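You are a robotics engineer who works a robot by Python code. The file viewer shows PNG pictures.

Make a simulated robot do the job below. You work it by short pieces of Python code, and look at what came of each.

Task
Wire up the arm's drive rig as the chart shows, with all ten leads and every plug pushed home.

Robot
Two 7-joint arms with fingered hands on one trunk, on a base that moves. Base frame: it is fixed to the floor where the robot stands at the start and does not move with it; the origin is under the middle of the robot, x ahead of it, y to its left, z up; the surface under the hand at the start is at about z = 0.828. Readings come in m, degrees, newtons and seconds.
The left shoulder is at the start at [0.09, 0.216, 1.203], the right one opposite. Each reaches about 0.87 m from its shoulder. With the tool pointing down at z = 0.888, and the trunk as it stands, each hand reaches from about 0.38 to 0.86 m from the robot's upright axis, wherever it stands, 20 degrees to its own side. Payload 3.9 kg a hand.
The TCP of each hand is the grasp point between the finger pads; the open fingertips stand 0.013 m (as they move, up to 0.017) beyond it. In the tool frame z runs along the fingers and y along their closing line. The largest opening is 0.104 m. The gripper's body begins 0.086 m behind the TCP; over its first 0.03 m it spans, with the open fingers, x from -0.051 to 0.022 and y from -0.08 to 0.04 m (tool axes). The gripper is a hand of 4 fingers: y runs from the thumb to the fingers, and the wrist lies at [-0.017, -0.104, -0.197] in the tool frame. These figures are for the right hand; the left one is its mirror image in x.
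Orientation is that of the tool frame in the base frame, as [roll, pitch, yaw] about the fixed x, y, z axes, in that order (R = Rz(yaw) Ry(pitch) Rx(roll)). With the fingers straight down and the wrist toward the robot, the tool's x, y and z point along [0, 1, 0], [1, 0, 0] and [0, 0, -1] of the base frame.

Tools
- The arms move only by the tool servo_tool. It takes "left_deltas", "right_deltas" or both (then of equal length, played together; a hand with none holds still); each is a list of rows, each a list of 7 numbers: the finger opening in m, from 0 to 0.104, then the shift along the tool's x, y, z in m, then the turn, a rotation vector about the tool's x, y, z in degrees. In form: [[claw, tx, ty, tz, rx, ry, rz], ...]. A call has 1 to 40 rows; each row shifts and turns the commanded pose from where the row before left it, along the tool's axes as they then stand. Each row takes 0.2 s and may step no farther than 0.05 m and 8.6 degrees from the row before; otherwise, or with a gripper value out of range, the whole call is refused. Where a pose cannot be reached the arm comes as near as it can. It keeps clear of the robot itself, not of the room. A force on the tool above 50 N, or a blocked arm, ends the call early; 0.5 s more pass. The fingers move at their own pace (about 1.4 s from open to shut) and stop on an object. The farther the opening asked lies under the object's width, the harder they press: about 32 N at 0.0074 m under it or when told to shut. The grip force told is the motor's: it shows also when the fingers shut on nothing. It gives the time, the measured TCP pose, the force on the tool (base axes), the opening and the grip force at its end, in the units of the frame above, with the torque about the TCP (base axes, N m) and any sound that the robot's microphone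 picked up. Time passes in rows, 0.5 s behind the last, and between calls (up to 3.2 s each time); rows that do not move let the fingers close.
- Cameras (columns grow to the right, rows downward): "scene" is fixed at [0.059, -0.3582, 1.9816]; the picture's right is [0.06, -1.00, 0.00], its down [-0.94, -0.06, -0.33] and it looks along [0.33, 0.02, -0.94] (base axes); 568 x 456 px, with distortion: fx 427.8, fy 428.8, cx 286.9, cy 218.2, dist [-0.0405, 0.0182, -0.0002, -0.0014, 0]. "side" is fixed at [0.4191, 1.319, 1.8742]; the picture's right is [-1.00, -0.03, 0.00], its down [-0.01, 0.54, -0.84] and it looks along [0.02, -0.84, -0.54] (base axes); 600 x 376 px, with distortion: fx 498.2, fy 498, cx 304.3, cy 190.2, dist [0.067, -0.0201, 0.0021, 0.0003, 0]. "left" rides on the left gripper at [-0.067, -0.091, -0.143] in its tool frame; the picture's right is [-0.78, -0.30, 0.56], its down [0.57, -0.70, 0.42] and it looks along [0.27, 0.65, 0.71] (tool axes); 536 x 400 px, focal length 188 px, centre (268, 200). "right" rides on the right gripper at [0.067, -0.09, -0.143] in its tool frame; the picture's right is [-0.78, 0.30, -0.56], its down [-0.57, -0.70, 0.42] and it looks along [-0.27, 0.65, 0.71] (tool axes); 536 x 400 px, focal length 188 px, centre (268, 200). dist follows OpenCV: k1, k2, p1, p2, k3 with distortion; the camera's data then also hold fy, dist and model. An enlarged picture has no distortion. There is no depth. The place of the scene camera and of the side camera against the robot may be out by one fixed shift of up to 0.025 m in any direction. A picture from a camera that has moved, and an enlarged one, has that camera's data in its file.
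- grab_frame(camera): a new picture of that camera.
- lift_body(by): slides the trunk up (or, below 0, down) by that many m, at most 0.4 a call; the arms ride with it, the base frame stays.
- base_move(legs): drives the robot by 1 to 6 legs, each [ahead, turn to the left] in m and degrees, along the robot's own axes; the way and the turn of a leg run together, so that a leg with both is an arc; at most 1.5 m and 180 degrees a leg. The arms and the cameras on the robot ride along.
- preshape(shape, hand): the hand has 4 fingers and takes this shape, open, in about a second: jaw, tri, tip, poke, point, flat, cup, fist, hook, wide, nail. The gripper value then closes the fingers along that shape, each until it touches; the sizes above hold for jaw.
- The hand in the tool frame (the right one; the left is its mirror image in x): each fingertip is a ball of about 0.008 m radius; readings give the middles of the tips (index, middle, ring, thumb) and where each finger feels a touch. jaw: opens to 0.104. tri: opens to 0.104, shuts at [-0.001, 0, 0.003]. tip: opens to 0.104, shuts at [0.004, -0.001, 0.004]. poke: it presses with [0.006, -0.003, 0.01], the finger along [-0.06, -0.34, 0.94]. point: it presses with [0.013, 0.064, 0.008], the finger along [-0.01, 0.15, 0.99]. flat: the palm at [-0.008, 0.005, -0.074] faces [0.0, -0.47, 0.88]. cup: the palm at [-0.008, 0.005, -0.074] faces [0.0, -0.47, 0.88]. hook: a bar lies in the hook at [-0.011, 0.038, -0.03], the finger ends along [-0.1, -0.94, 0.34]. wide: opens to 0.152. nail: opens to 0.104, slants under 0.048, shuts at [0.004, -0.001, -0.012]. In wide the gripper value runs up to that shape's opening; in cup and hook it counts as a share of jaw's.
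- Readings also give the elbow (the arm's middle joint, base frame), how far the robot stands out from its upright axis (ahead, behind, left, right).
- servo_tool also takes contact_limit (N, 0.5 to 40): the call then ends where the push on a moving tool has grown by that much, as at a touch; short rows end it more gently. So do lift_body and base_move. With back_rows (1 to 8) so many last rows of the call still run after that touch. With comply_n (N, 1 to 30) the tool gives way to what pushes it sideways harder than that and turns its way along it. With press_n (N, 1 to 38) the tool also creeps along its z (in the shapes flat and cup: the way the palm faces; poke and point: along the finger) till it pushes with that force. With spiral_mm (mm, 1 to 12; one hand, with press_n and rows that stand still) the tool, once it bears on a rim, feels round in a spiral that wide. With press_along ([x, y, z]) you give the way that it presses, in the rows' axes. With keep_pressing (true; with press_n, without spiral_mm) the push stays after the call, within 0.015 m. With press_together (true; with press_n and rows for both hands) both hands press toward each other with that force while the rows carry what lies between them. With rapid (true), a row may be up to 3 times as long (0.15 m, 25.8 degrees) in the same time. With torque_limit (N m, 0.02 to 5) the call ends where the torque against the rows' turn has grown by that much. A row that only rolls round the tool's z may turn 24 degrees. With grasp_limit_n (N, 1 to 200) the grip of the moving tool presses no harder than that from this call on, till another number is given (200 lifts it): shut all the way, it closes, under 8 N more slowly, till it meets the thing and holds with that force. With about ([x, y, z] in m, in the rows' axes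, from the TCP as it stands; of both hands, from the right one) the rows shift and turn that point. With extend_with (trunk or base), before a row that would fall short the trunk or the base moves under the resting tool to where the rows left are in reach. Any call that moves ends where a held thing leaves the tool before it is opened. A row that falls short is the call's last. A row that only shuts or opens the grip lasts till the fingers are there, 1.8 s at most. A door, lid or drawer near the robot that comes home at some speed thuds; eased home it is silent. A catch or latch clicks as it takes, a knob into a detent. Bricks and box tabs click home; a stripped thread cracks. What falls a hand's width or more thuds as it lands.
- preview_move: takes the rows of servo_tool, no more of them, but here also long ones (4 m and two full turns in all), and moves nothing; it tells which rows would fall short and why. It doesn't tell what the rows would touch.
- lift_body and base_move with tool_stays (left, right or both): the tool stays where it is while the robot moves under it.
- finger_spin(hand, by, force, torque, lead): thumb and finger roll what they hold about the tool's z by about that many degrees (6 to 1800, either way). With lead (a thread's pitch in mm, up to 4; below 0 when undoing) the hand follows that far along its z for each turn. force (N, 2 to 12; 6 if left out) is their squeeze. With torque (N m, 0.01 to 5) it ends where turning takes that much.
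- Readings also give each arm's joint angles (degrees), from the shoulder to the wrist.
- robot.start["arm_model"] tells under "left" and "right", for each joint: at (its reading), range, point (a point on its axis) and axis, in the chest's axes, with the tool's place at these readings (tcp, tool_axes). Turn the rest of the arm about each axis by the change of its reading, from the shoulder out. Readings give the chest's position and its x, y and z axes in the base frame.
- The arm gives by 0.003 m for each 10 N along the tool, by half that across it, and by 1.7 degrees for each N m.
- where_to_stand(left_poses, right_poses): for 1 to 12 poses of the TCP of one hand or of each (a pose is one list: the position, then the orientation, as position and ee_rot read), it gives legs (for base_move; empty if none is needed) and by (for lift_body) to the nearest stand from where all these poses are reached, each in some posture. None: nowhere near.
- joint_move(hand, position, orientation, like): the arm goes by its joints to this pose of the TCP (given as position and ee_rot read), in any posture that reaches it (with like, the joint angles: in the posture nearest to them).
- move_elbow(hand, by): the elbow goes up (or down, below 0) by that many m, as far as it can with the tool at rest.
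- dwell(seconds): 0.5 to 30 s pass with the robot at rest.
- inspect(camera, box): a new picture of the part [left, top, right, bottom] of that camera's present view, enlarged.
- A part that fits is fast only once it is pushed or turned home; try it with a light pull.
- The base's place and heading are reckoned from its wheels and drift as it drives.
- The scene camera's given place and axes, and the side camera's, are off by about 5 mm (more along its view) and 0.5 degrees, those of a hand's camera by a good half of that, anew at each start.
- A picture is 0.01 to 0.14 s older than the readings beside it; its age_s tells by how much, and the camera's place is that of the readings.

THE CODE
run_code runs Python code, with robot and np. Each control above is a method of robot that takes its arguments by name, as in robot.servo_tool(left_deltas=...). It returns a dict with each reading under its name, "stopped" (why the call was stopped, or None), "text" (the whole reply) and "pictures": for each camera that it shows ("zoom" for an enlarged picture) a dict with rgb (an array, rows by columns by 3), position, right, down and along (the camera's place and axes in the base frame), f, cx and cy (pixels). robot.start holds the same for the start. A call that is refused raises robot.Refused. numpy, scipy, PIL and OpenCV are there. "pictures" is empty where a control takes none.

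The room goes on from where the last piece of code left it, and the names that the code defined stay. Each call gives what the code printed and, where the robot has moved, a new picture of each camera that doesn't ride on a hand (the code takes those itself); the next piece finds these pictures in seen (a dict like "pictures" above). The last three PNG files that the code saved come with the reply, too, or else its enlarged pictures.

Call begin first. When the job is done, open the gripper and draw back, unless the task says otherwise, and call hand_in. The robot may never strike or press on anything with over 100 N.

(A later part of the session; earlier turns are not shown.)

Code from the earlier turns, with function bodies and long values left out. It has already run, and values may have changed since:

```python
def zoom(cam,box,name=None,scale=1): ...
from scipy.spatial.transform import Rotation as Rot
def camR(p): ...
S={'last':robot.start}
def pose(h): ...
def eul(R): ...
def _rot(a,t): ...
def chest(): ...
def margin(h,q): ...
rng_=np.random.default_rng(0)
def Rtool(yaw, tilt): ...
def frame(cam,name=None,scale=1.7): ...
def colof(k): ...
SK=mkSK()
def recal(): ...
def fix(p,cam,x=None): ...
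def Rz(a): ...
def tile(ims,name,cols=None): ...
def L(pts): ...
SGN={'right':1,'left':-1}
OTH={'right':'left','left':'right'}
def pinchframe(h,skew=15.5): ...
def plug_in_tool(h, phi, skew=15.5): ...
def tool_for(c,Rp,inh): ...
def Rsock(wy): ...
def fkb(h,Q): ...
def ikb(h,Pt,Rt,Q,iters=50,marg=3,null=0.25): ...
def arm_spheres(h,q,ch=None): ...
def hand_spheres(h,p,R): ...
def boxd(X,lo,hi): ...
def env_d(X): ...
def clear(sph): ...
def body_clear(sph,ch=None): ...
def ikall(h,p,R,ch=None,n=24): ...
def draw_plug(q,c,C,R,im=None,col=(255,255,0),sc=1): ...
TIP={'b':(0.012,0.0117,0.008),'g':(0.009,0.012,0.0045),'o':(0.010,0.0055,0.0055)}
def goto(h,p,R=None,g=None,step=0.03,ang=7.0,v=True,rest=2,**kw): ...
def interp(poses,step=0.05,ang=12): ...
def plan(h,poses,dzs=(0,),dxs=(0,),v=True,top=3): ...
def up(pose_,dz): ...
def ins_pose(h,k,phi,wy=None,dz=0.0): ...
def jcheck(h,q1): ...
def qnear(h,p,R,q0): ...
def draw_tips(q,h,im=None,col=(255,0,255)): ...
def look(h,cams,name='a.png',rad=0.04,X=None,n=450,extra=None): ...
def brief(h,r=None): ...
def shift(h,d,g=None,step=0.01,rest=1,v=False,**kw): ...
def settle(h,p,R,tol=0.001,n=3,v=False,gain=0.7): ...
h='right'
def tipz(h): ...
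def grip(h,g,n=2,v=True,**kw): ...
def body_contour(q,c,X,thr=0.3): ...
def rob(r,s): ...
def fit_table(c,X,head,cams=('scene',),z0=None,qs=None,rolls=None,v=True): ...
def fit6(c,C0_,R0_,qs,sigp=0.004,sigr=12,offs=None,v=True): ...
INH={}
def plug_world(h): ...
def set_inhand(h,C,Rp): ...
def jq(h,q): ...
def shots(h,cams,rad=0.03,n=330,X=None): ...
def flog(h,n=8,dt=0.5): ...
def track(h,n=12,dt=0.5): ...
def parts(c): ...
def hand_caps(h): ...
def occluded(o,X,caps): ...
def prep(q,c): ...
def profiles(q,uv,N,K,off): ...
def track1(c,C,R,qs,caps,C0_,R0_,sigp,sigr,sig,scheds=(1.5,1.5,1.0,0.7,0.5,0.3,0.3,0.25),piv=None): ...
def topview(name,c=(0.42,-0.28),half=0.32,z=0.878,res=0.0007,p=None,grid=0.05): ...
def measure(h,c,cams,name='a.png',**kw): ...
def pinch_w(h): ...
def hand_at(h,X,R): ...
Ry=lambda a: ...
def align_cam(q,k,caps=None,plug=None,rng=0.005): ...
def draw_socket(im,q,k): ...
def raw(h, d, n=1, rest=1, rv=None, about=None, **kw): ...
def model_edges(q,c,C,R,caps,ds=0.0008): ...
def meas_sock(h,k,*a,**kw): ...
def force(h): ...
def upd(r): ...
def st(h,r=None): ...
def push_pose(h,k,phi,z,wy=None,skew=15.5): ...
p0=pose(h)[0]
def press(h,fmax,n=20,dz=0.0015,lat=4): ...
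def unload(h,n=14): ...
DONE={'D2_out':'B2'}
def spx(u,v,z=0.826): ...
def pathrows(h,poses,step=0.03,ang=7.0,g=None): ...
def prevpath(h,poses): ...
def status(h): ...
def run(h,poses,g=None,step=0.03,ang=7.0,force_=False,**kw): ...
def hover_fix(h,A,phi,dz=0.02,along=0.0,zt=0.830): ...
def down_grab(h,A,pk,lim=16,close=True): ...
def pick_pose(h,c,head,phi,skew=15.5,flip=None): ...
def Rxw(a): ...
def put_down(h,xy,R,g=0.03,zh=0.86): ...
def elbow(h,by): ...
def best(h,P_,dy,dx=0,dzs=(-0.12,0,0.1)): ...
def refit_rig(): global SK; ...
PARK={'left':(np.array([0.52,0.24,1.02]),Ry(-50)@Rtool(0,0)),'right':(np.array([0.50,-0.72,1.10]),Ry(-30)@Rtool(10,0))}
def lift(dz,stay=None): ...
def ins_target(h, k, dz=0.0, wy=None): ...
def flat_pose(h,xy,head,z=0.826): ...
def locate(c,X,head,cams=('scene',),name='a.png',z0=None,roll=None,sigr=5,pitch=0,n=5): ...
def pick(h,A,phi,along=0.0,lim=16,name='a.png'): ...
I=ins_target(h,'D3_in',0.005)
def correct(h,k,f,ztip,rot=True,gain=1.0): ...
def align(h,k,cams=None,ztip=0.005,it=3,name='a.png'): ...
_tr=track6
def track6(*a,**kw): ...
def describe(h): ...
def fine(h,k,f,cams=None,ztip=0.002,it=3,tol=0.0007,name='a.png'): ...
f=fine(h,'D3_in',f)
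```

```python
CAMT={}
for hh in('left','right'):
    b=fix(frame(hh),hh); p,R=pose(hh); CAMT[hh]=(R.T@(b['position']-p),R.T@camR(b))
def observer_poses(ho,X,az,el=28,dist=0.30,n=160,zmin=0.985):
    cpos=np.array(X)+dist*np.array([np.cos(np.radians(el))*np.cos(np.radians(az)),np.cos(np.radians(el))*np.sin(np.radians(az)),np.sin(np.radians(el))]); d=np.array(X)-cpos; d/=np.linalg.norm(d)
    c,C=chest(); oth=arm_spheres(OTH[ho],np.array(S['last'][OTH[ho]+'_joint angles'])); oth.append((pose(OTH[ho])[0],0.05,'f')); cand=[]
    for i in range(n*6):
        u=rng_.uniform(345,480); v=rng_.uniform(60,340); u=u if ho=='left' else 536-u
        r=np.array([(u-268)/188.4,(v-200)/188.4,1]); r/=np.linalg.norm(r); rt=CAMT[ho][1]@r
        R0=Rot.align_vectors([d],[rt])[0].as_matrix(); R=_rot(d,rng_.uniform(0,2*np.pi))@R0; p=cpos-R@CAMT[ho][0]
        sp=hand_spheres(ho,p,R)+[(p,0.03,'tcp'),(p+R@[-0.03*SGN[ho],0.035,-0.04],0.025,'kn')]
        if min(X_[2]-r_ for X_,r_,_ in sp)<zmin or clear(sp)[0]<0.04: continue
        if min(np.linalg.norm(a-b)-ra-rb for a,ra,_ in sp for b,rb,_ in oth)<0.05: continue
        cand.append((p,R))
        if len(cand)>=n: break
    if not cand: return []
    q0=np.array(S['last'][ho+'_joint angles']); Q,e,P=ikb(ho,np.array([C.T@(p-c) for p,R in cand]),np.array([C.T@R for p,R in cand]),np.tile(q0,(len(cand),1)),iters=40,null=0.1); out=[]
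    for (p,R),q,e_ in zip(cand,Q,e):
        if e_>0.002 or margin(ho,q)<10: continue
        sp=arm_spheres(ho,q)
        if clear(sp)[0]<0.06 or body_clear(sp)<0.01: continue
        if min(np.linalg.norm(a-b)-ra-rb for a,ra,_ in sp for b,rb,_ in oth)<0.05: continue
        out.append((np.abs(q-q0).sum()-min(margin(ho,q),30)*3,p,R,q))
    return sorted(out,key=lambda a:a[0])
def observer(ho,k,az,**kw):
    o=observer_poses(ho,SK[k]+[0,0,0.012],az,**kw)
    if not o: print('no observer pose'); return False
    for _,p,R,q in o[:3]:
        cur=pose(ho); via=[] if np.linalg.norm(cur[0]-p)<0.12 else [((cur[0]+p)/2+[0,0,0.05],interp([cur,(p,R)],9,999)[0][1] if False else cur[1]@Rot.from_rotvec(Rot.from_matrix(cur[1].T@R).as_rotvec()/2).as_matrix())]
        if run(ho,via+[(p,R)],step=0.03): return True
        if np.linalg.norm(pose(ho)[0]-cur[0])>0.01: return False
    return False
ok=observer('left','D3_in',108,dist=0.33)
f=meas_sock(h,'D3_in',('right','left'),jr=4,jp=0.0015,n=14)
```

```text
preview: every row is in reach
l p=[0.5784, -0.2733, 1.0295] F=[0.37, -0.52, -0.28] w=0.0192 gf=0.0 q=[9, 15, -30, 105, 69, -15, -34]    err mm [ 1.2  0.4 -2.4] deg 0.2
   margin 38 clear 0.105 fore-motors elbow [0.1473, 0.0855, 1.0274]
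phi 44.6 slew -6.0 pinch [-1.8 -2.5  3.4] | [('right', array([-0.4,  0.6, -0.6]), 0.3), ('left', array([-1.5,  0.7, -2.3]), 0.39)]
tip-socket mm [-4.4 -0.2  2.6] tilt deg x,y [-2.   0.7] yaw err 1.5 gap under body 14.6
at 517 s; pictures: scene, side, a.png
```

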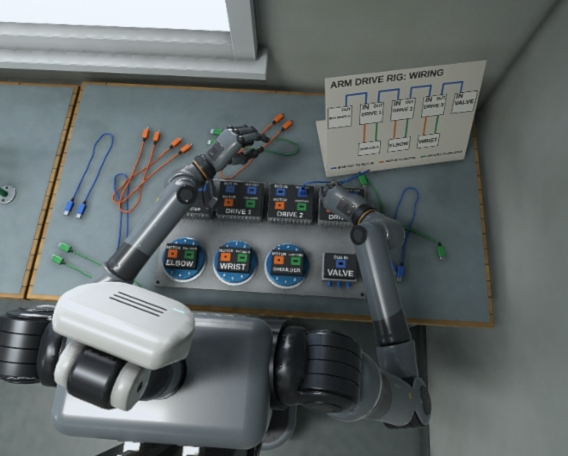

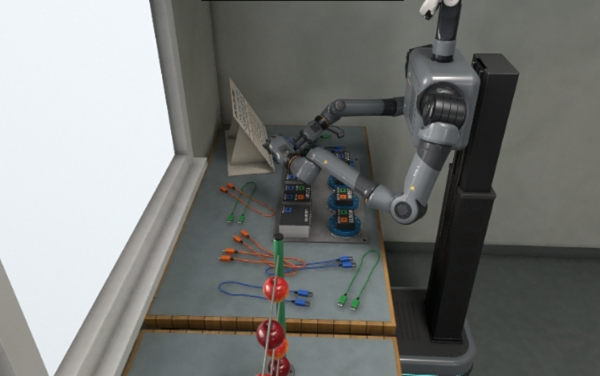

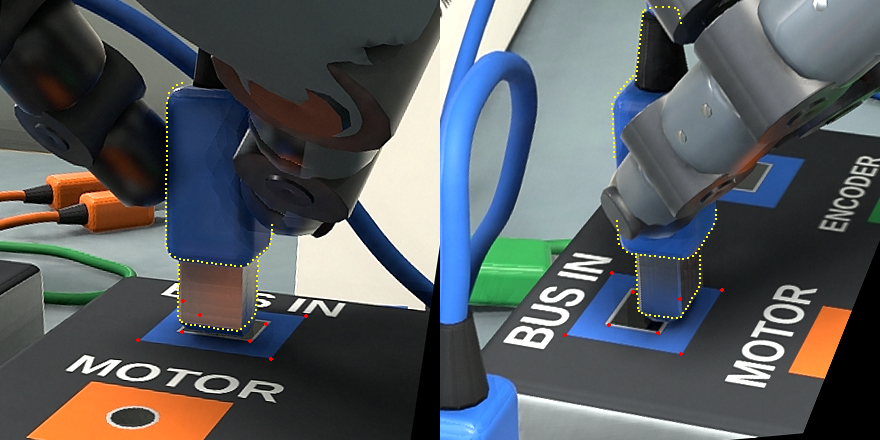

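```python
LR=('right','left')
f=fine(h,'D3_in',f,LR,it=4)
def enter(h,k,f,depth=None,fmax=7,n=12):
    global p0
    c=colof(k); depth=depth or TIP[c][0]*0.6; p0=pose(h)[0]; z0=f['tip'][2]-SK[k][2]; out=[]
    for i in range(n):
        F=force(h) if i else np.zeros(3); d=np.clip(F[:2]*0.00025,-0.0008,0.0008)*(np.linalg.norm(F[:2])>0.9)
        r=raw(h,[d[0],d[1],-0.0015],1,2); F=force(h); z=z0+pose(h)[0][2]-p0[2]; T=r[h+'_fingertips']
        out.append('z%.1f xy%s F%s t%.1f'%(z*1000,np.round((pose(h)[0]-p0)[:2]*1000,1),np.round(F,1),T[3][0]*1000*SGN[h]))
        if -z>depth or F[2]>fmax or (F[2]>3.5 and z>-0.0025) or r['stopped']: break
    print('\n'.join(out)); return z
if np.linalg.norm((f['tip']-SK['D3_in'])[:2])<0.001:
    z=enter(h,'D3_in',f); f=meas_sock(h,'D3_in',LR,'b.png',jr=4,jp=0.0015)
```

```text
moved [ 3.8 -1.1  0. ]
phi 44.7 slew -5.9 pinch [-1.2 -0.5  3.4] | [('right', array([-0.4, -0.7, -1.9]), 0.31), ('left', array([-1.6,  0.7, -2.3]), 0.39)]
tip-socket mm [-0.6 -0.6  2. ] tilt deg x,y [-2.1  0.8] yaw err 1.2 gap under body 14.0
moved [ 0.5  2.  -0.3]
phi 44.7 slew -6.0 pinch [-2.6 -3.   3.5] | [('right', array([-0. , -0.1, -0.2]), 0.28), ('left', array([-1.6,  0.7, -2.3]), 0.39)]
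tip-socket mm [ 0.3 -0.5  2. ] tilt deg x,y [-2.1  0.7] yaw err 1.2 gap under body 14.0
z0.2 xy[ 0.2 -0.3] F[ 0.   0.2 -0.6] t-4.3
z-0.6 xy[ 0.3 -0.2] F[ 0.2  0.3 -0. ] t-3.1
z-0.5 xy[-0.3 -1.6] F[0.1 0.4 1.2] t-3.1
z-2.3 xy[ 0.5 -0.7] F[-0.6  0.8  2.9] t-2.9
z-4.1 xy[ 0.7 -0.8] F[-0.8  0.9  3.6] t-4.9
z-5.0 xy[0.  0.2] F[-0.5  0.9  4.7] t-3.0
z-6.8 xy[0.  0.2] F[-0.3  0.8  3.1] t-3.0
z-8.0 xy[-0.4 -0.2] F[-0.8  1.9  5.6] t-3.0
phi 44.0 slew -9.5 pinch [ 0.8 -1.6  3.4] | [('right', array([-0.4,  0.2, -1.3]), 0.29), ('left', array([-1.6,  0.3, -1.5]), 0.36)]
tip-socket mm [-0.1 -0.3 -5.5] tilt deg x,y [-1.6 -2.8] yaw err 6.4 gap under body 6.4
at 525 s; pictures: scene, side, a.png, b.png
```

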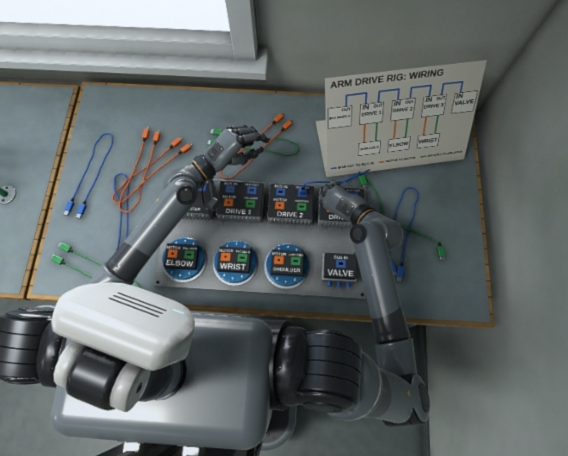

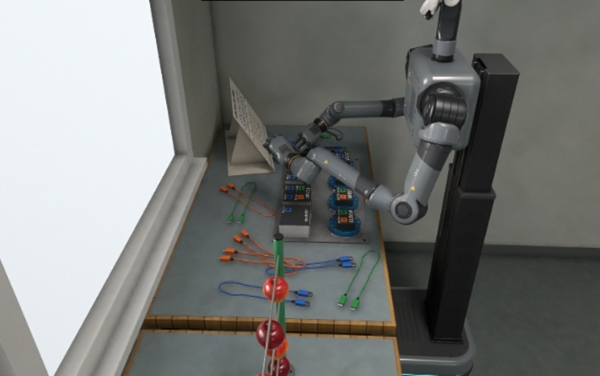

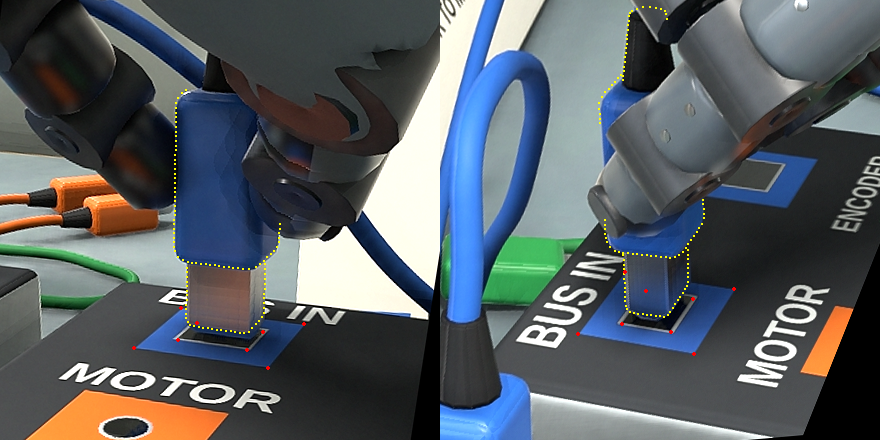

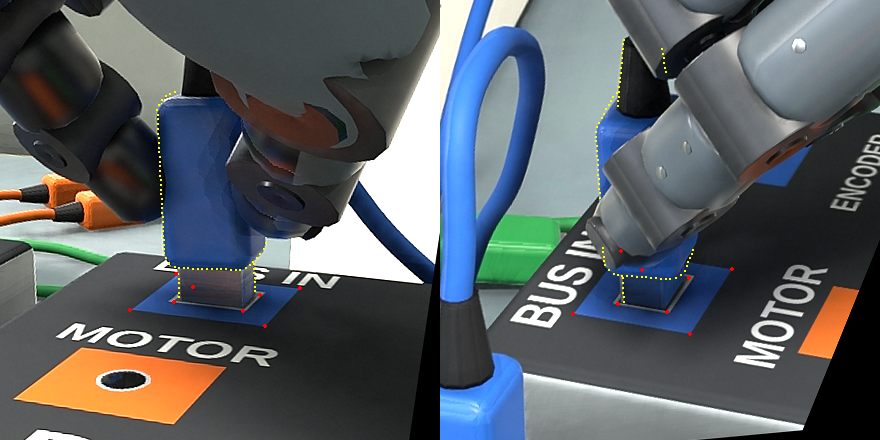

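```python
SNAP=[]
_upd2=upd
def upd(r):
    if 'snap' in r.get('text','') or 'click' in r.get('text',''): SNAP.append(r.get('t'))
    return _upd2(r)
def press(h,fmax,n=20,dz=0.0015,lat=4,after=2):
    n0=len(SNAP); out=[]; k=0; q0=pose(h)[0]
    for i in range(n):
        F=force(h)
        if F[2]>fmax: break
        d=np.clip(F[:2]*0.00025,-0.001,0.001)*(np.linalg.norm(F[:2])>0.8)
        r=raw(h,[d[0],d[1],-dz if np.linalg.norm(F[:2])<lat else 0],1,2); F=force(h); out.append('%.1f:%.0f(%.0f,%.0f)'%((pose(h)[0][2]-q0[2])*1000,F[2],F[0],F[1]))
        if r['stopped']: break
        if len(SNAP)>n0:
            k+=1
            if k>after: break
    print('press',' '.join(out)); return len(SNAP)>n0
sn=press(h,15); print(sn,S['last']['right_fingertips'][3])
f=meas_sock(h,'D3_in',LR,'b.png',jr=3,jp=0.003,n=16,sigp=0.005)
```

```text
SOUND 529.1 ['heard: snap']
press -0.1:7(-1,-0) -0.6:7(-1,0) -1.0:9(-1,0) -1.8:12(-2,-0) -3.8:11(-0,-1) -5.7:10(-0,-0) -6.1:12(0,-2) -6.0:14(0,-1)
True [-0.003, -0.0141, 0.0024]
phi 42.9 slew -8.9 pinch [-0.1 -1.5  3.7] | [('right', array([-0.2,  0.2, -0.8]), 0.26), ('left', array([-0.8,  0.6, -1.5]), 0.33)]
tip-socket mm [ -0.4  -0.5 -11.9] tilt deg x,y [ 0.  -2.4] yaw err 4.6 gap under body 0.1
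at 531 s; pictures: scene, side, b.png
```

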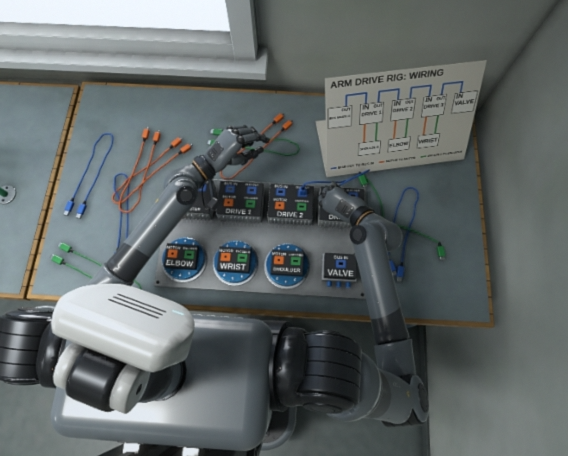

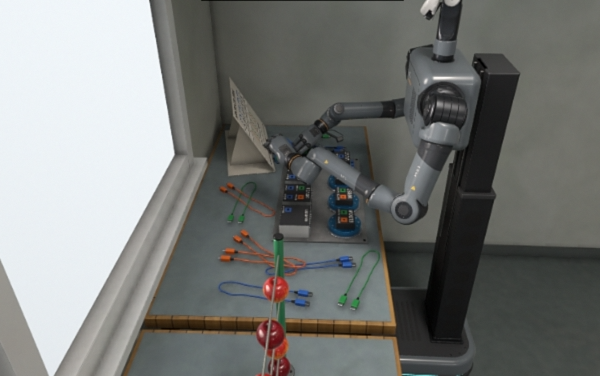

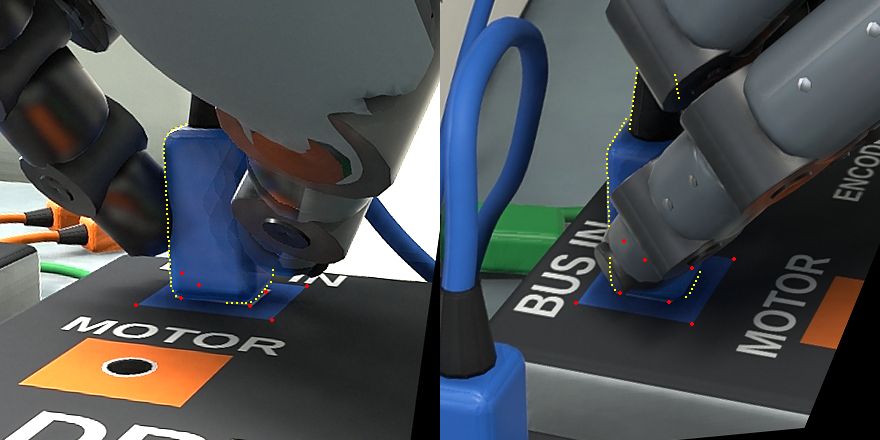

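```python
def release(h,k,pull=True,back=None):
    unload(h); z0=pose(h)[0][2]; out=[]
    if pull:
        for i in range(5):
            raw(h,[0,0,0.0012],1,2); F=force(h); out.append('%.1f:%.1f'%((pose(h)[0][2]-z0)*1000,F[2]))
            if F[2]<-2.5: break
        print('pull',' '.join(out)); raw(h,[0,0,-0.001],1,1)
    grip(h,0.028,n=2,v=False); p,R=pose(h); d=-R[:,2]+np.array([0,0,0.6]); d/=np.linalg.norm(d)
    r=shift(h,d*0.05,step=0.008,contact_limit=4)
    if not r['stopped']: r=shift(h,(d*0.05+[0,0,0.05]) if back is None else back,step=0.02,contact_limit=5)
    DONE[k]=True; print('done:',list(DONE))
release(h,'D3_in')
ims=shots('right',['left'],rad=0.06,n=500,X=(SK['D3_in']+SK['D2_out'])/2+[0,0,0.02])
run('left',[(np.array([0.52,0.0,1.08]),PARK['left'][1]),PARK['left']])
tile(ims,'a.png'); zoom('side',[245,115,365,190],'b.png',1.3);
```

```text
pull 0.0:-5.0
done: ['D2_out', 'D3_in']
preview: every row is in reach
l p=[0.5196, 0.2391, 1.0227] F=[-0.34, 0.45, 0.54] w=0.0192 gf=0.0 q=[-26, 33, 6, 111, 0, 1, 34]    err mm [-0.4 -0.9  2.7] deg 0.1
   margin 32 clear 0.186 palm-pole elbow [-0.038, 0.1813, 1.0805]
at 549 s; pictures: scene, side, a.png, b.png
```

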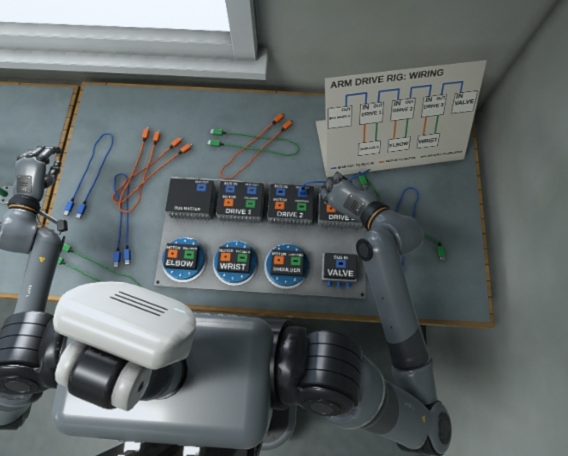

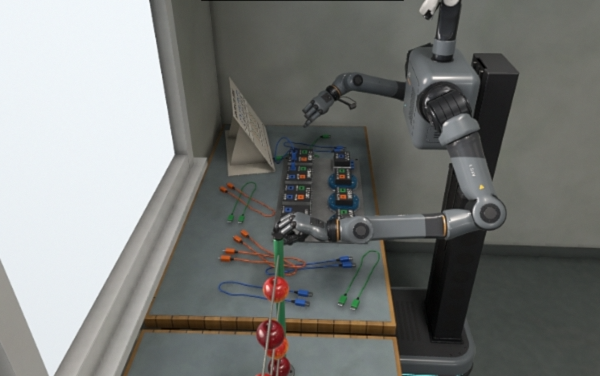

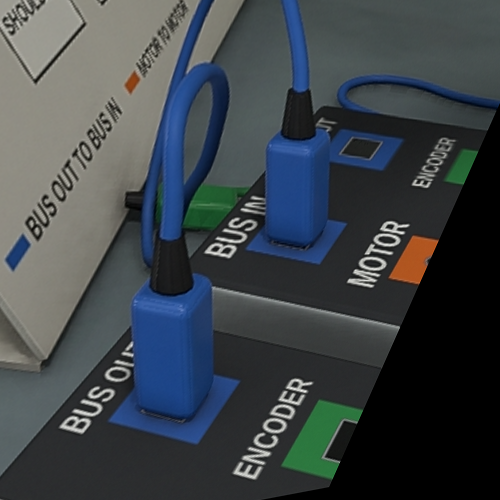

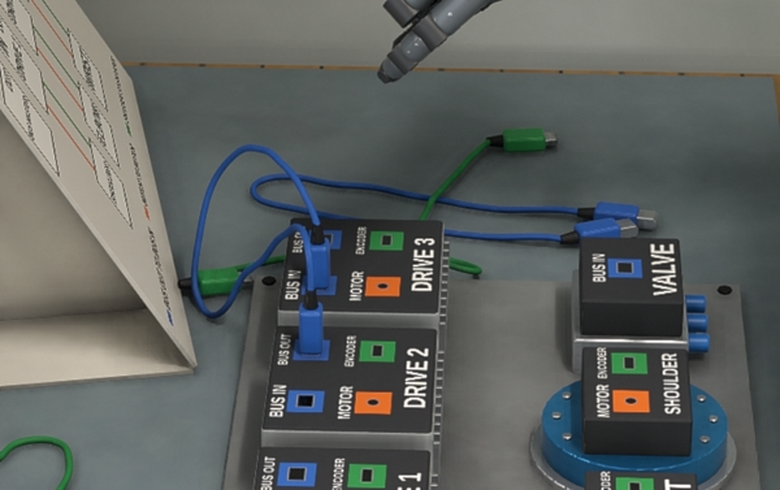

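```python
def unload(h,n=20):
    for i in range(n):
        F=force(h)
        if F[2]<2.5: break
        r=raw(h,[0,0,min(0.003,max(0.001,F[2]*0.0002))],1,3)
run(h,[(np.array([0.47,-0.50,1.10]),Rtool(50,20))])
Gb=locate('g',spx(441,252),188,('scene','side'),'b.png')
pk=pick_pose(h,[*Gb['c'][:2],0.830],Gb['head'],-85); print(eul(pk[1]))
ok=run(h,[(np.array([0.44,-0.66,1.05]),Rtool(0,0)),(np.array([0.39,-0.76,0.98]),Rtool(-60,0)),up(pk,0.08)],g=0.027)
if ok: ok=pick(h,Gb,-85)
if ok:
    ok=run(h,[up(pose(h),0.06),(np.array([0.44,-0.72,1.08]),Rtool(-40,0)),(np.array([0.50,-0.70,1.30]),Ry(-45)@Rtool(-10,0))],step=0.015,ang=5)
    zoom('side',[240,30,400,170],'c.png',1.3)
```

```text
preview: every row is in reach
r p=[0.4715, -0.5021, 1.1006] F=[0.03, 0.02, -0.01] w=0.0272 gf=0.1 q=[-5, 56, 8, 138, 59, -74, -20]    err mm [ 1.5 -2.1  0.6] deg 0.3
   margin 5 clear 0.220 upper-rwall elbow [0.0667, -0.664, 1.147]
  roll 0 score 142;  roll 90 score 123; -> g [ 0.3801 -0.7737  0.8245] head -172.6 pitch -0.0 bank -4.0 roll 0 ['scene', 'side'] off [ 0.1 -0.1  0.2  0.4]
[177.5574   4.5117  -8.1457]
preview: every row is in reach
r p=[0.377, -0.7726, 0.9152] F=[-0.55, -0.21, -0.22] w=0.0266 gf=0.0 q=[-4, 26, 10, 98, -13, -100, 81]    err mm [0.6 0.9 1.2] deg 0.2
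   margin 15 clear 0.134 palm-rwall elbow [0.0691, -0.5545, 1.0428]
hand camera sees plug shifted by [1.6 0.7 0. ] score 77
settled err mm [-0.6  0.2 -0.2]
   margin 23 clear 0.098 palm-table elbow [0.0662, -0.5476, 1.0416]
r p=[0.3778, -0.7722, 0.8347] F=[-0.4, -0.4, 0.3] w=0.0263 gf=0.1 q=[-4, 24, 7, 87, -14, -89, 88] STOP stopped in row 12 (right hand): the force on the tool changed by as much as was asked; the  [' [-, -, -, [0.0043, -0.0263, 0.0128]]'] err mm [0.3 0.8 6.7] deg 0.1
tips [0.831  0.8305] xy err [0.3 0.8 0.7]
r p=[0.3782, -0.7718, 0.8345] F=[0.22, 0.94, 3.22] w=0.0261 gf=0.0 q=[-4, 24, 7, 86, -14, -89, 88]   [' [-, -, -, [0.0042, -0.0263, 0.0129]]']
r p=[0.3784, -0.7719, 0.8341] F=[0.87, 0.97, 3.45] w=0.0095 gf=16.2 q=[-4, 24, 7, 86, -14, -89, 88]   [' [[0.0058, 0.0053, 0.0039], -, -, [-0.0012, -0.0135, 0.0043]]']
[[0.0077, 0.0091, 0.0038], [-0.0104, -0.0043, -0.0553], [-0.0308, -0.0053, -0.0625], [-0.0035, -0.0175, 0.0024]]
r p=[0.3788, -0.7724, 0.8621] F=[0.4, 0.6, 1.3] w=0.0093 gf=16.0 q=[-4, 24, 8, 91, -14, -93, 85]   [' [[0.0063, 0.0048, 0.0041], -, -, [-0.0004, -0.0114, 0.0028]]'] err mm [ 0.4 -0.5 -2. ] deg 0.2
[0.0077, 0.0091, 0.0038] [-0.0027, -0.0174, 0.0032]
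preview: every row is in reach
r p=[0.5022, -0.6993, 1.2996] F=[0.65, -0.17, 0.16] w=0.0092 gf=15.9 q=[2, 37, 40, 130, 46, -66, 10]   [' [[0.0058, 0.0056, 0.0038], -, -, [-0.0002, -0.0107, 0.0033]]'] err mm [ 2.2  0.7 -0.4] deg 0.4
   margin 14 clear 0.205 upper-motors elbow [0.0973, -0.6087, 1.082]
at 578 s; pictures: scene, side, b.png, a.png, c.png
```

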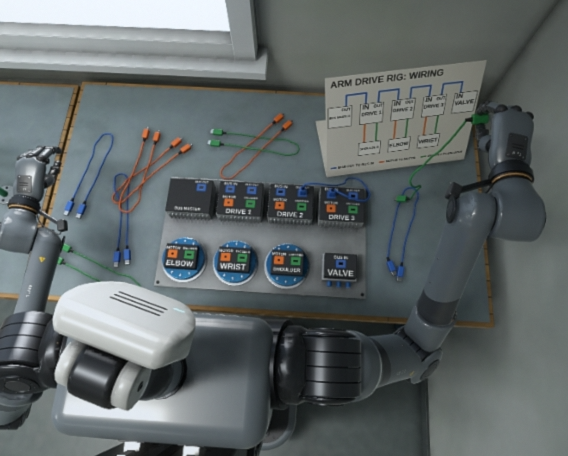

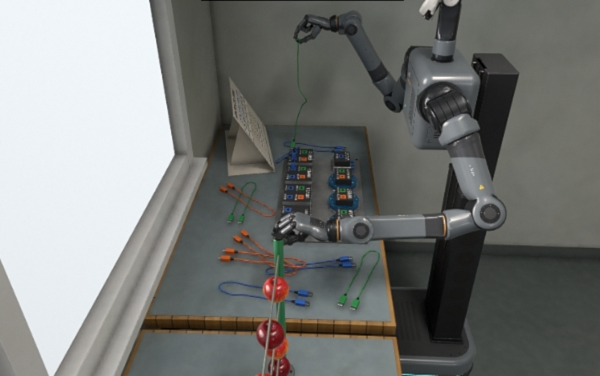

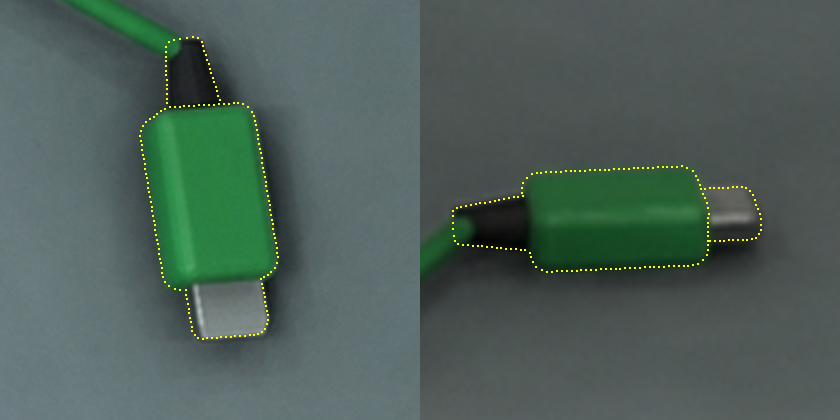

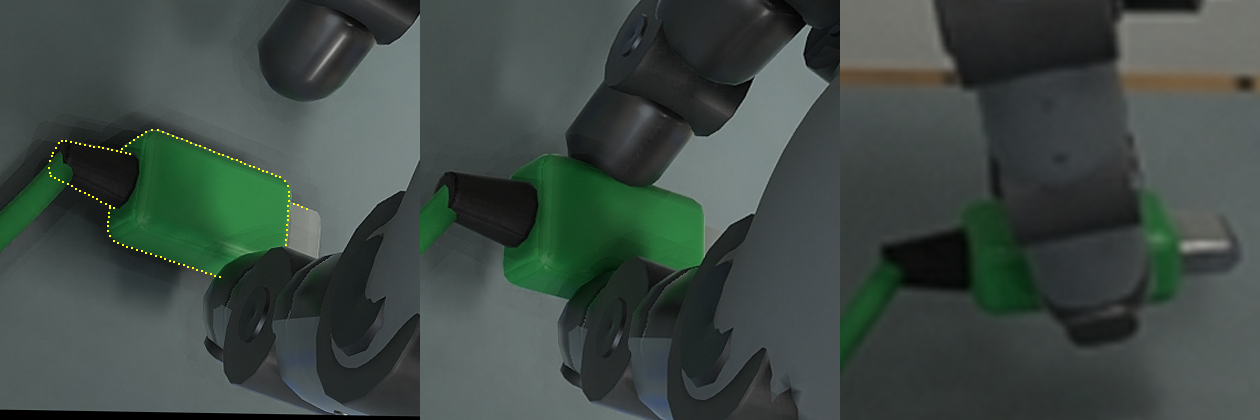

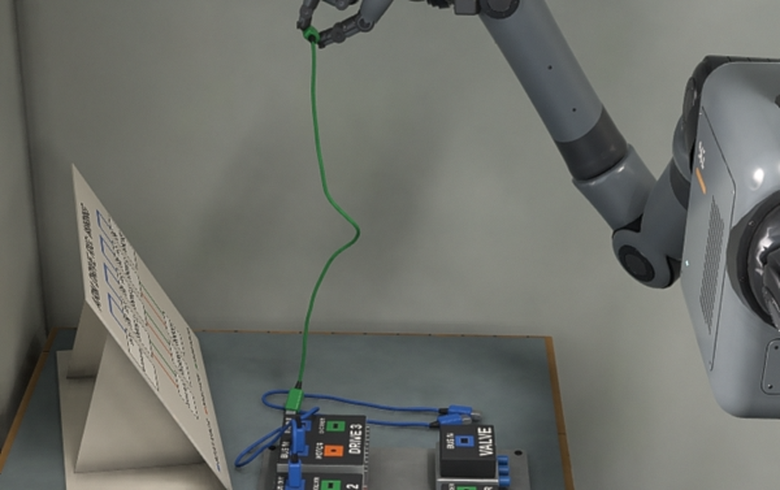

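```python
R0=pose(h)[1]; Rd=Rtool(-70,0)
ok=run(h,[(np.array([0.52,-0.72,1.36]),R0),(np.array([0.57,-0.83,1.36]),Ry(-45)@Rtool(-25,0))],step=0.015,ang=5)
upd(robot.dwell(seconds=1.5))
ok=ok and run(h,[(np.array([0.55,-0.84,1.26]),Ry(-40)@Rtool(-25,0)),(np.array([0.42,-0.82,1.06]),Ry(-15)@Rtool(-50,0)),(np.array([0.29,-0.81,0.90]),Rd)],step=0.012,ang=4)
ok=ok and put_down(h,(0.27,-0.81),Rd)
if ok:
    run(h,[(np.array([0.40,-0.66,1.06]),Rtool(0,0)),(np.array([0.50,-0.44,1.12]),Rtool(60,30))])
    zoom('scene',[335,150,505,320],'a.png',1.5)
```

```text
preview: every row is in reach
r p=[0.5703, -0.8287, 1.3595] F=[0.19, -0.23, -0.56] w=0.0082 gf=16.5 q=[21, 53, 36, 97, 45, -64, 16]   [' [[0.0061, 0.006, 0.0046], -, -, [0.0, -0.0108, 0.0034]]'] err mm [ 0.3  1.3 -0.5] deg 0.3
   margin 46 clear 0.071 palm-rwall elbow [0.1701, -0.6577, 1.1671]
preview: every row is in reach
r p=[0.2884, -0.812, 0.8995] F=[-0.37, 0.18, -0.51] w=0.0081 gf=16.0 q=[-20, 13, 31, 111, -1, -72, 42]   [' [[0.006, 0.006, 0.0043], -, -, [0.0012, -0.0111, 0.0034]]'] err mm [-1.6 -2.  -0.5] deg 0.1
   margin 32 clear 0.086 palm-rwall elbow [-0.023, -0.4974, 1.0346]
preview: every row is in reach
r p=[0.2715, -0.8097, 0.8351] F=[0.0, -0.3, 1.2] w=0.008 gf=15.9 q=[-24, 12, 27, 104, -3, -61, 47] STOP stopped in row 11 (right hand): the force on the tool changed by as much as was asked; the  [' [[0.0059, 0.0057, 0.0033], -, -, [0.0012, -0.0117, 0.0026]]'] err mm [ 1.5  0.3 15.1] deg 0.1
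preview: every row is in reach
r p=[0.5011, -0.4403, 1.1196] F=[0.07, 0.46, 0.32] w=0.0306 gf=0.1 q=[5, 53, -3, 140, 50, -74, -24]    err mm [ 1.1 -0.3 -0.4] deg 0.1
   margin 4 clear 0.233 palm-chart elbow [0.1109, -0.6509, 1.1323]
at 612 s; pictures: scene, side, a.png
```

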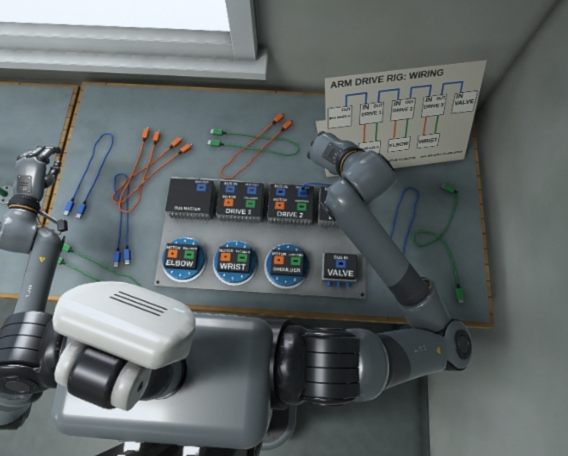

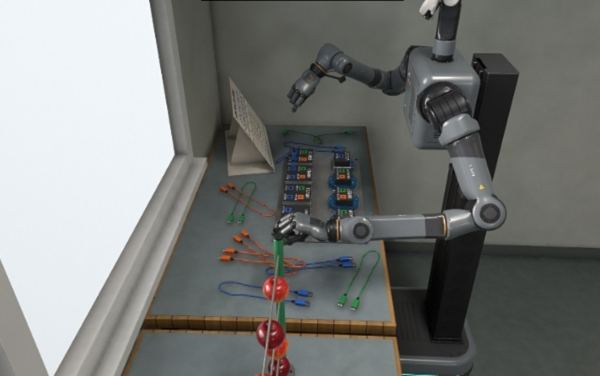

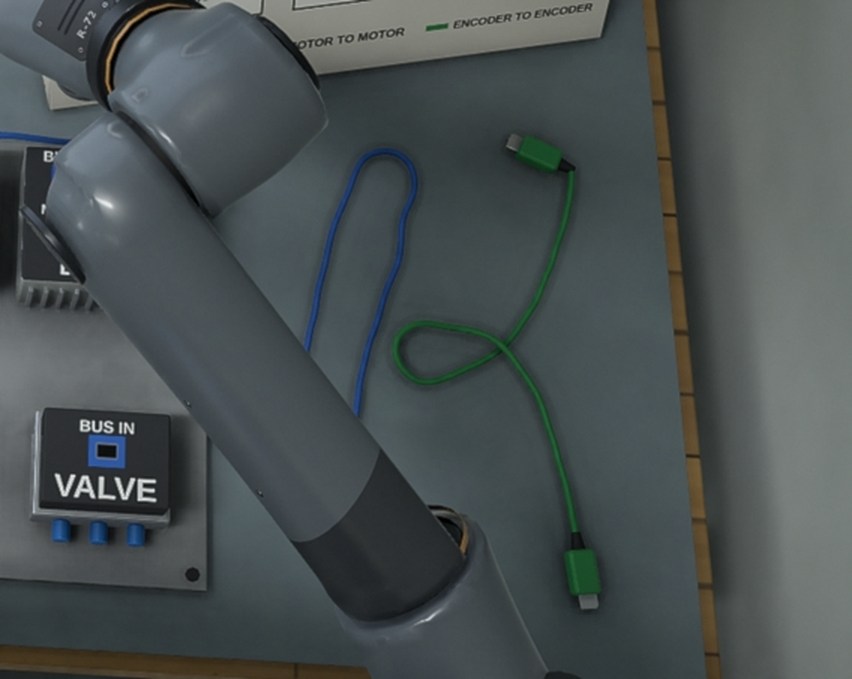

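```python
run(h,[(np.array([0.52,-0.72,1.10]),Rtool(0,0))])
sB=fix(zoom('scene',[370,245,430,295]),'scene'); topview('a.png',(0.31,-0.665),0.06,0.826,0.0002,p=sB,grid=0.02)
A1=locate('b',spx(391,265),195,('scene','right'),None); A2=locate('b',spx(400,272),177,('scene','right'),None)
tile(A1['ims']+A2['ims'],'b.png')
```

```text
preview: every row is in reach
r p=[0.5208, -0.72, 1.1003] F=[0.11, -0.13, -0.63] w=0.0306 gf=0.0 q=[5, 52, 20, 104, 55, -82, 1]    err mm [0.8 0.  0.3] deg 0.5
   margin 32 clear 0.166 fore-rwall elbow [0.112, -0.6608, 1.1398]
  roll 0 score 140;  roll 90 score 119; -> b [ 0.3313 -0.6329  0.8259] head -158.2 pitch -0.4 bank 1.1 roll 0 ['scene', 'right'] off [ 0.2  0.2 -1.2 -1.7]
  roll 0 score 86;  roll 90 score 85; -> b [ 0.317  -0.658   0.8263] head 169.2 pitch 1.0 bank -1.0 roll 0 ['scene'] off [0. 0.]
at 615 s; pictures: scene, side, a.png, b.png
```

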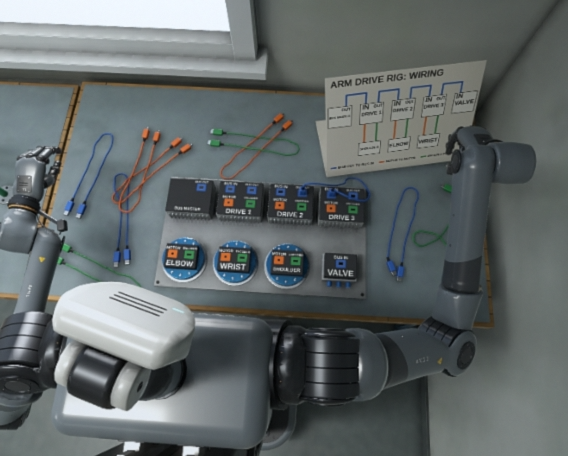

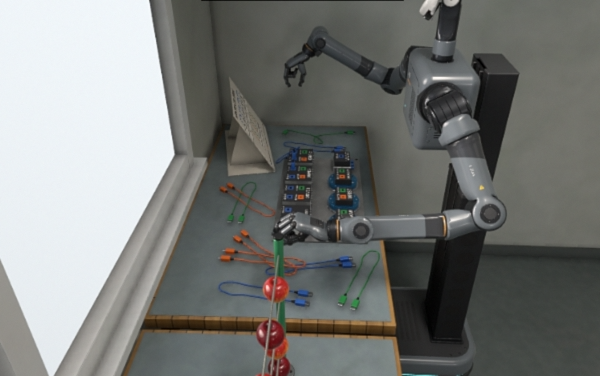

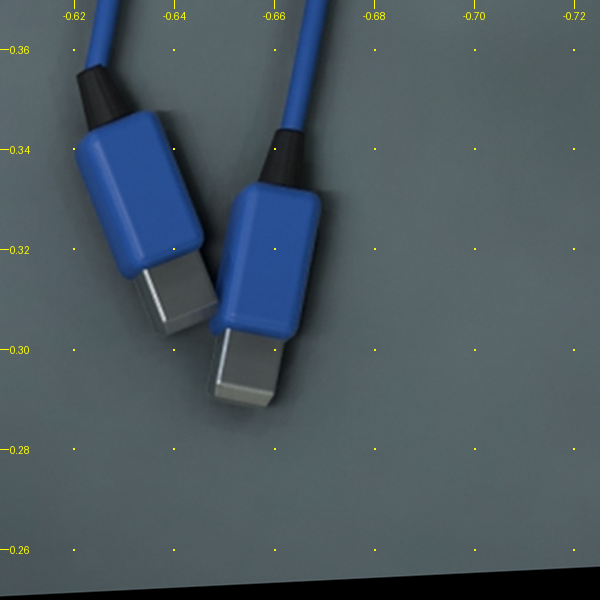

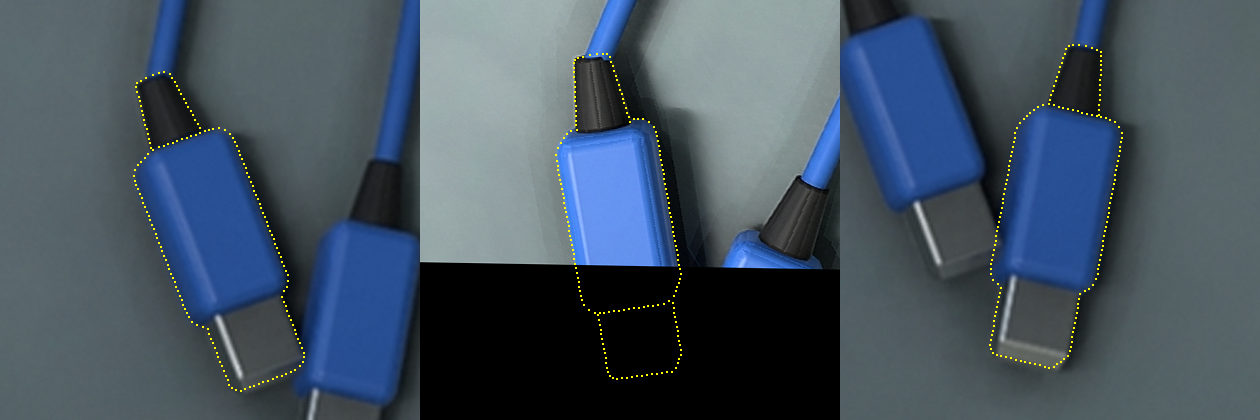

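```python
for A_,k in((A1,'D3_out'),(A2,'V_in')):
    pk=pick_pose(h,[*A_['c'][:2],0.830],A_['head'],46); I=ins_pose(h,k,46); print(k,eul(pk[1]).round())
    cs=plan(h,[up(pk,0.08),pk,up(pk,0.14),up(I,0.10),I],dzs=(0.12,0.06,0),top=3)
print(S['last']['right_joint angles'])
```

```text
D3_out [-167.  -42. -179.]
  dz 0 dx 0 margin 18 q0 [ 52  73 -95  61 -52  93  82] q1 [ 13  85 -62 109  49  18 -38] clear 0.009 palm-drives body 0.242
  dz 0.06 dx 0 margin 17 q0 [ 38  65 -66  70 113 -96 -78] q1 [  -7   59  -19   98  121  -25 -127] clear 0.009 palm-drives body 0.208
  dz 0.06 dx 0 margin 12 q0 [ 47  64 -94  48 -52  92  78] q1 [  0  67 -47  91   9  21 -11] clear 0.009 palm-drives body 0.189
V_in [-167.  -42.  148.]
  dz 0 dx 0 margin -1 q0 [ 35  81 -82  58 -36  88  94] q1 [  57  103 -134  136   77   41  -80] clear 0.035 palm-table body 0.209
  dz 0 dx 0 margin -1 q0 [ 28  81 -56  74 133 -89 -64] q1 [ 112  144 -144  133  161  -21 -169] clear 0.035 palm-table body 0.258
  dz 0 dx 0 margin -1 q0 [ 18  74 -49  54 -55  96 100] q1 [  39  104 -116  137   76   39  -79] clear 0.035 palm-table body 0.211
[5.4, 52.9, 20.4, 104.7, 55.4, -82.8, 1.1]
at 615 s; pictures: none, as the robot has not moved
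```

```python
def restage(h,A,phi,xy,head,along=0.0,via=(),g=0.026,lift_=0.04):
    pk=pick_pose(h,[*A['c'][:2],0.830],A['head'],phi)
    dh=(head-A['head']+180)%360-180; Rd=Rz(np.radians(dh))@pk[1]; pd=np.array([*xy,0.830])-Rd@pinchframe(h)[0]
    mid=((pk[0]+pd)/2+[0,0,lift_+0.01],Rz(np.radians(dh/2))@pk[1])
    if not prevpath(h,list(via)+[up(pk,0.08),pk,mid,(pd,Rd)]): return False
    if not run(h,list(via)+[up(pk,0.08)],g=g): return False
    if not pick(h,A,phi,along=along,name=None): print('pick failed'); return False
    if not run(h,[mid,(pd+[0,0,0.035],Rd)],step=0.012,ang=6): return False
    return put_down(h,pd[:2],Rd)
ok=restage(h,A1,85,(0.375,-0.625),118,along=-0.006,via=[(np.array([0.42,-0.66,1.0]),Rtool(55,0))])
if ok:
    run(h,[(np.array([0.50,-0.72,1.06]),Rtool(0,0))])
    sB=fix(zoom('scene',[355,225,435,295]),'scene'); topview('a.png',(0.35,-0.65),0.08,0.826,0.0003,p=sB,grid=0.02)
```

```text
preview: every row is in reach
preview: every row is in reach
r p=[0.3367, -0.6305, 0.9156] F=[-0.05, 0.04, -0.29] w=0.0253 gf=0.0 q=[-12, 56, 9, 103, 94, -99, -88]    err mm [1.2 1.4 2.3] deg 0.4
   margin 16 clear 0.114 palm-motors elbow [0.0331, -0.6652, 1.1436]
hand camera sees plug shifted by [ 1.7 -0.3  0. ] score 77
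settled err mm [ 0.9  0.6 -2. ]
   margin 20 clear 0.062 palm-motors elbow [0.052, -0.6513, 1.1252]
r p=[0.3411, -0.6299, 0.8328] F=[0.9, -0.7, -0.2] w=0.0269 gf=0.1 q=[-7, 51, 0, 91, 87, -93, -96] STOP stopped in row 12 (right hand): the force on the tool changed by as much as was asked; the   err mm [-1.2 -0.   5.5] deg 0.2
tips [0.8296 0.8308] xy err [-1.2 -0.  -0.5]
r p=[0.3411, -0.6297, 0.8326] F=[0.22, -0.14, 2.0] w=0.0269 gf=0.0 q=[-7, 51, 0, 91, 87, -93, -96]   [' [[0.0043, 0.0213, 0.0136], -, -, -]']
r p=[0.3402, -0.6295, 0.832] F=[-0.72, 1.04, 3.85] w=0.0089 gf=15.8 q=[-7, 51, 0, 91, 87, -93, -96]   [' [[0.0051, 0.0079, 0.0052], -, -, [0.0005, -0.0091, 0.0026]]']
[[0.0081, 0.0103, 0.0044], [-0.0112, -0.0038, -0.0526], [-0.03, -0.0072, -0.0596], [-0.0016, -0.0128, 0.0023]]
r p=[0.3394, -0.6304, 0.8621] F=[-0.3, 0.0, 0.3] w=0.0089 gf=15.8 q=[-9, 53, 2, 96, 89, -95, -94]   [' [[0.0056, 0.0075, 0.0045], -, -, [0.0005, -0.0083, 0.0023]]'] err mm [-0.8 -0.9  0.1] deg 0.3
[0.0081, 0.0103, 0.0044] [-0.0013, -0.0143, 0.002]
preview: every row is in reach
r p=[0.3767, -0.6288, 0.8686] F=[0.11, -0.01, -0.33] w=0.0089 gf=16.2 q=[-28, 33, 14, 116, 54, -59, -19]   [' [[0.0055, 0.007, 0.0043], -, -, [0.0012, -0.008, 0.0031]]'] err mm [0.3 0.3 0.3] deg 0.1
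   margin 27 clear 0.088 palm-drives elbow [-0.0513, -0.5803, 1.0841]
preview: every row is in reach
r p=[0.3765, -0.6294, 0.833] F=[0.6, -0.1, 0.4] w=0.0088 gf=15.8 q=[-26, 32, 11, 111, 53, -55, -22] STOP stopped in row 11 (right hand): the force on the tool changed by as much as was asked; the  [' [[0.0054, 0.0067, 0.0038], -, -, [0.0009, -0.0085, 0.0033]]'] err mm [ 0.1 -0.3 13. ] deg 0.2
preview: every row is in reach
r p=[0.5015, -0.7184, 1.0583] F=[0.3, 0.06, 0.17] w=0.0312 gf=0.1 q=[-2, 54, 18, 107, 56, -75, 2]    err mm [ 1.5  1.6 -1.7] deg 0.4
   margin 37 clear 0.168 fore-rwall elbow [0.076, -0.6616, 1.1417]
at 646 s; pictures: scene, side, a.png
```

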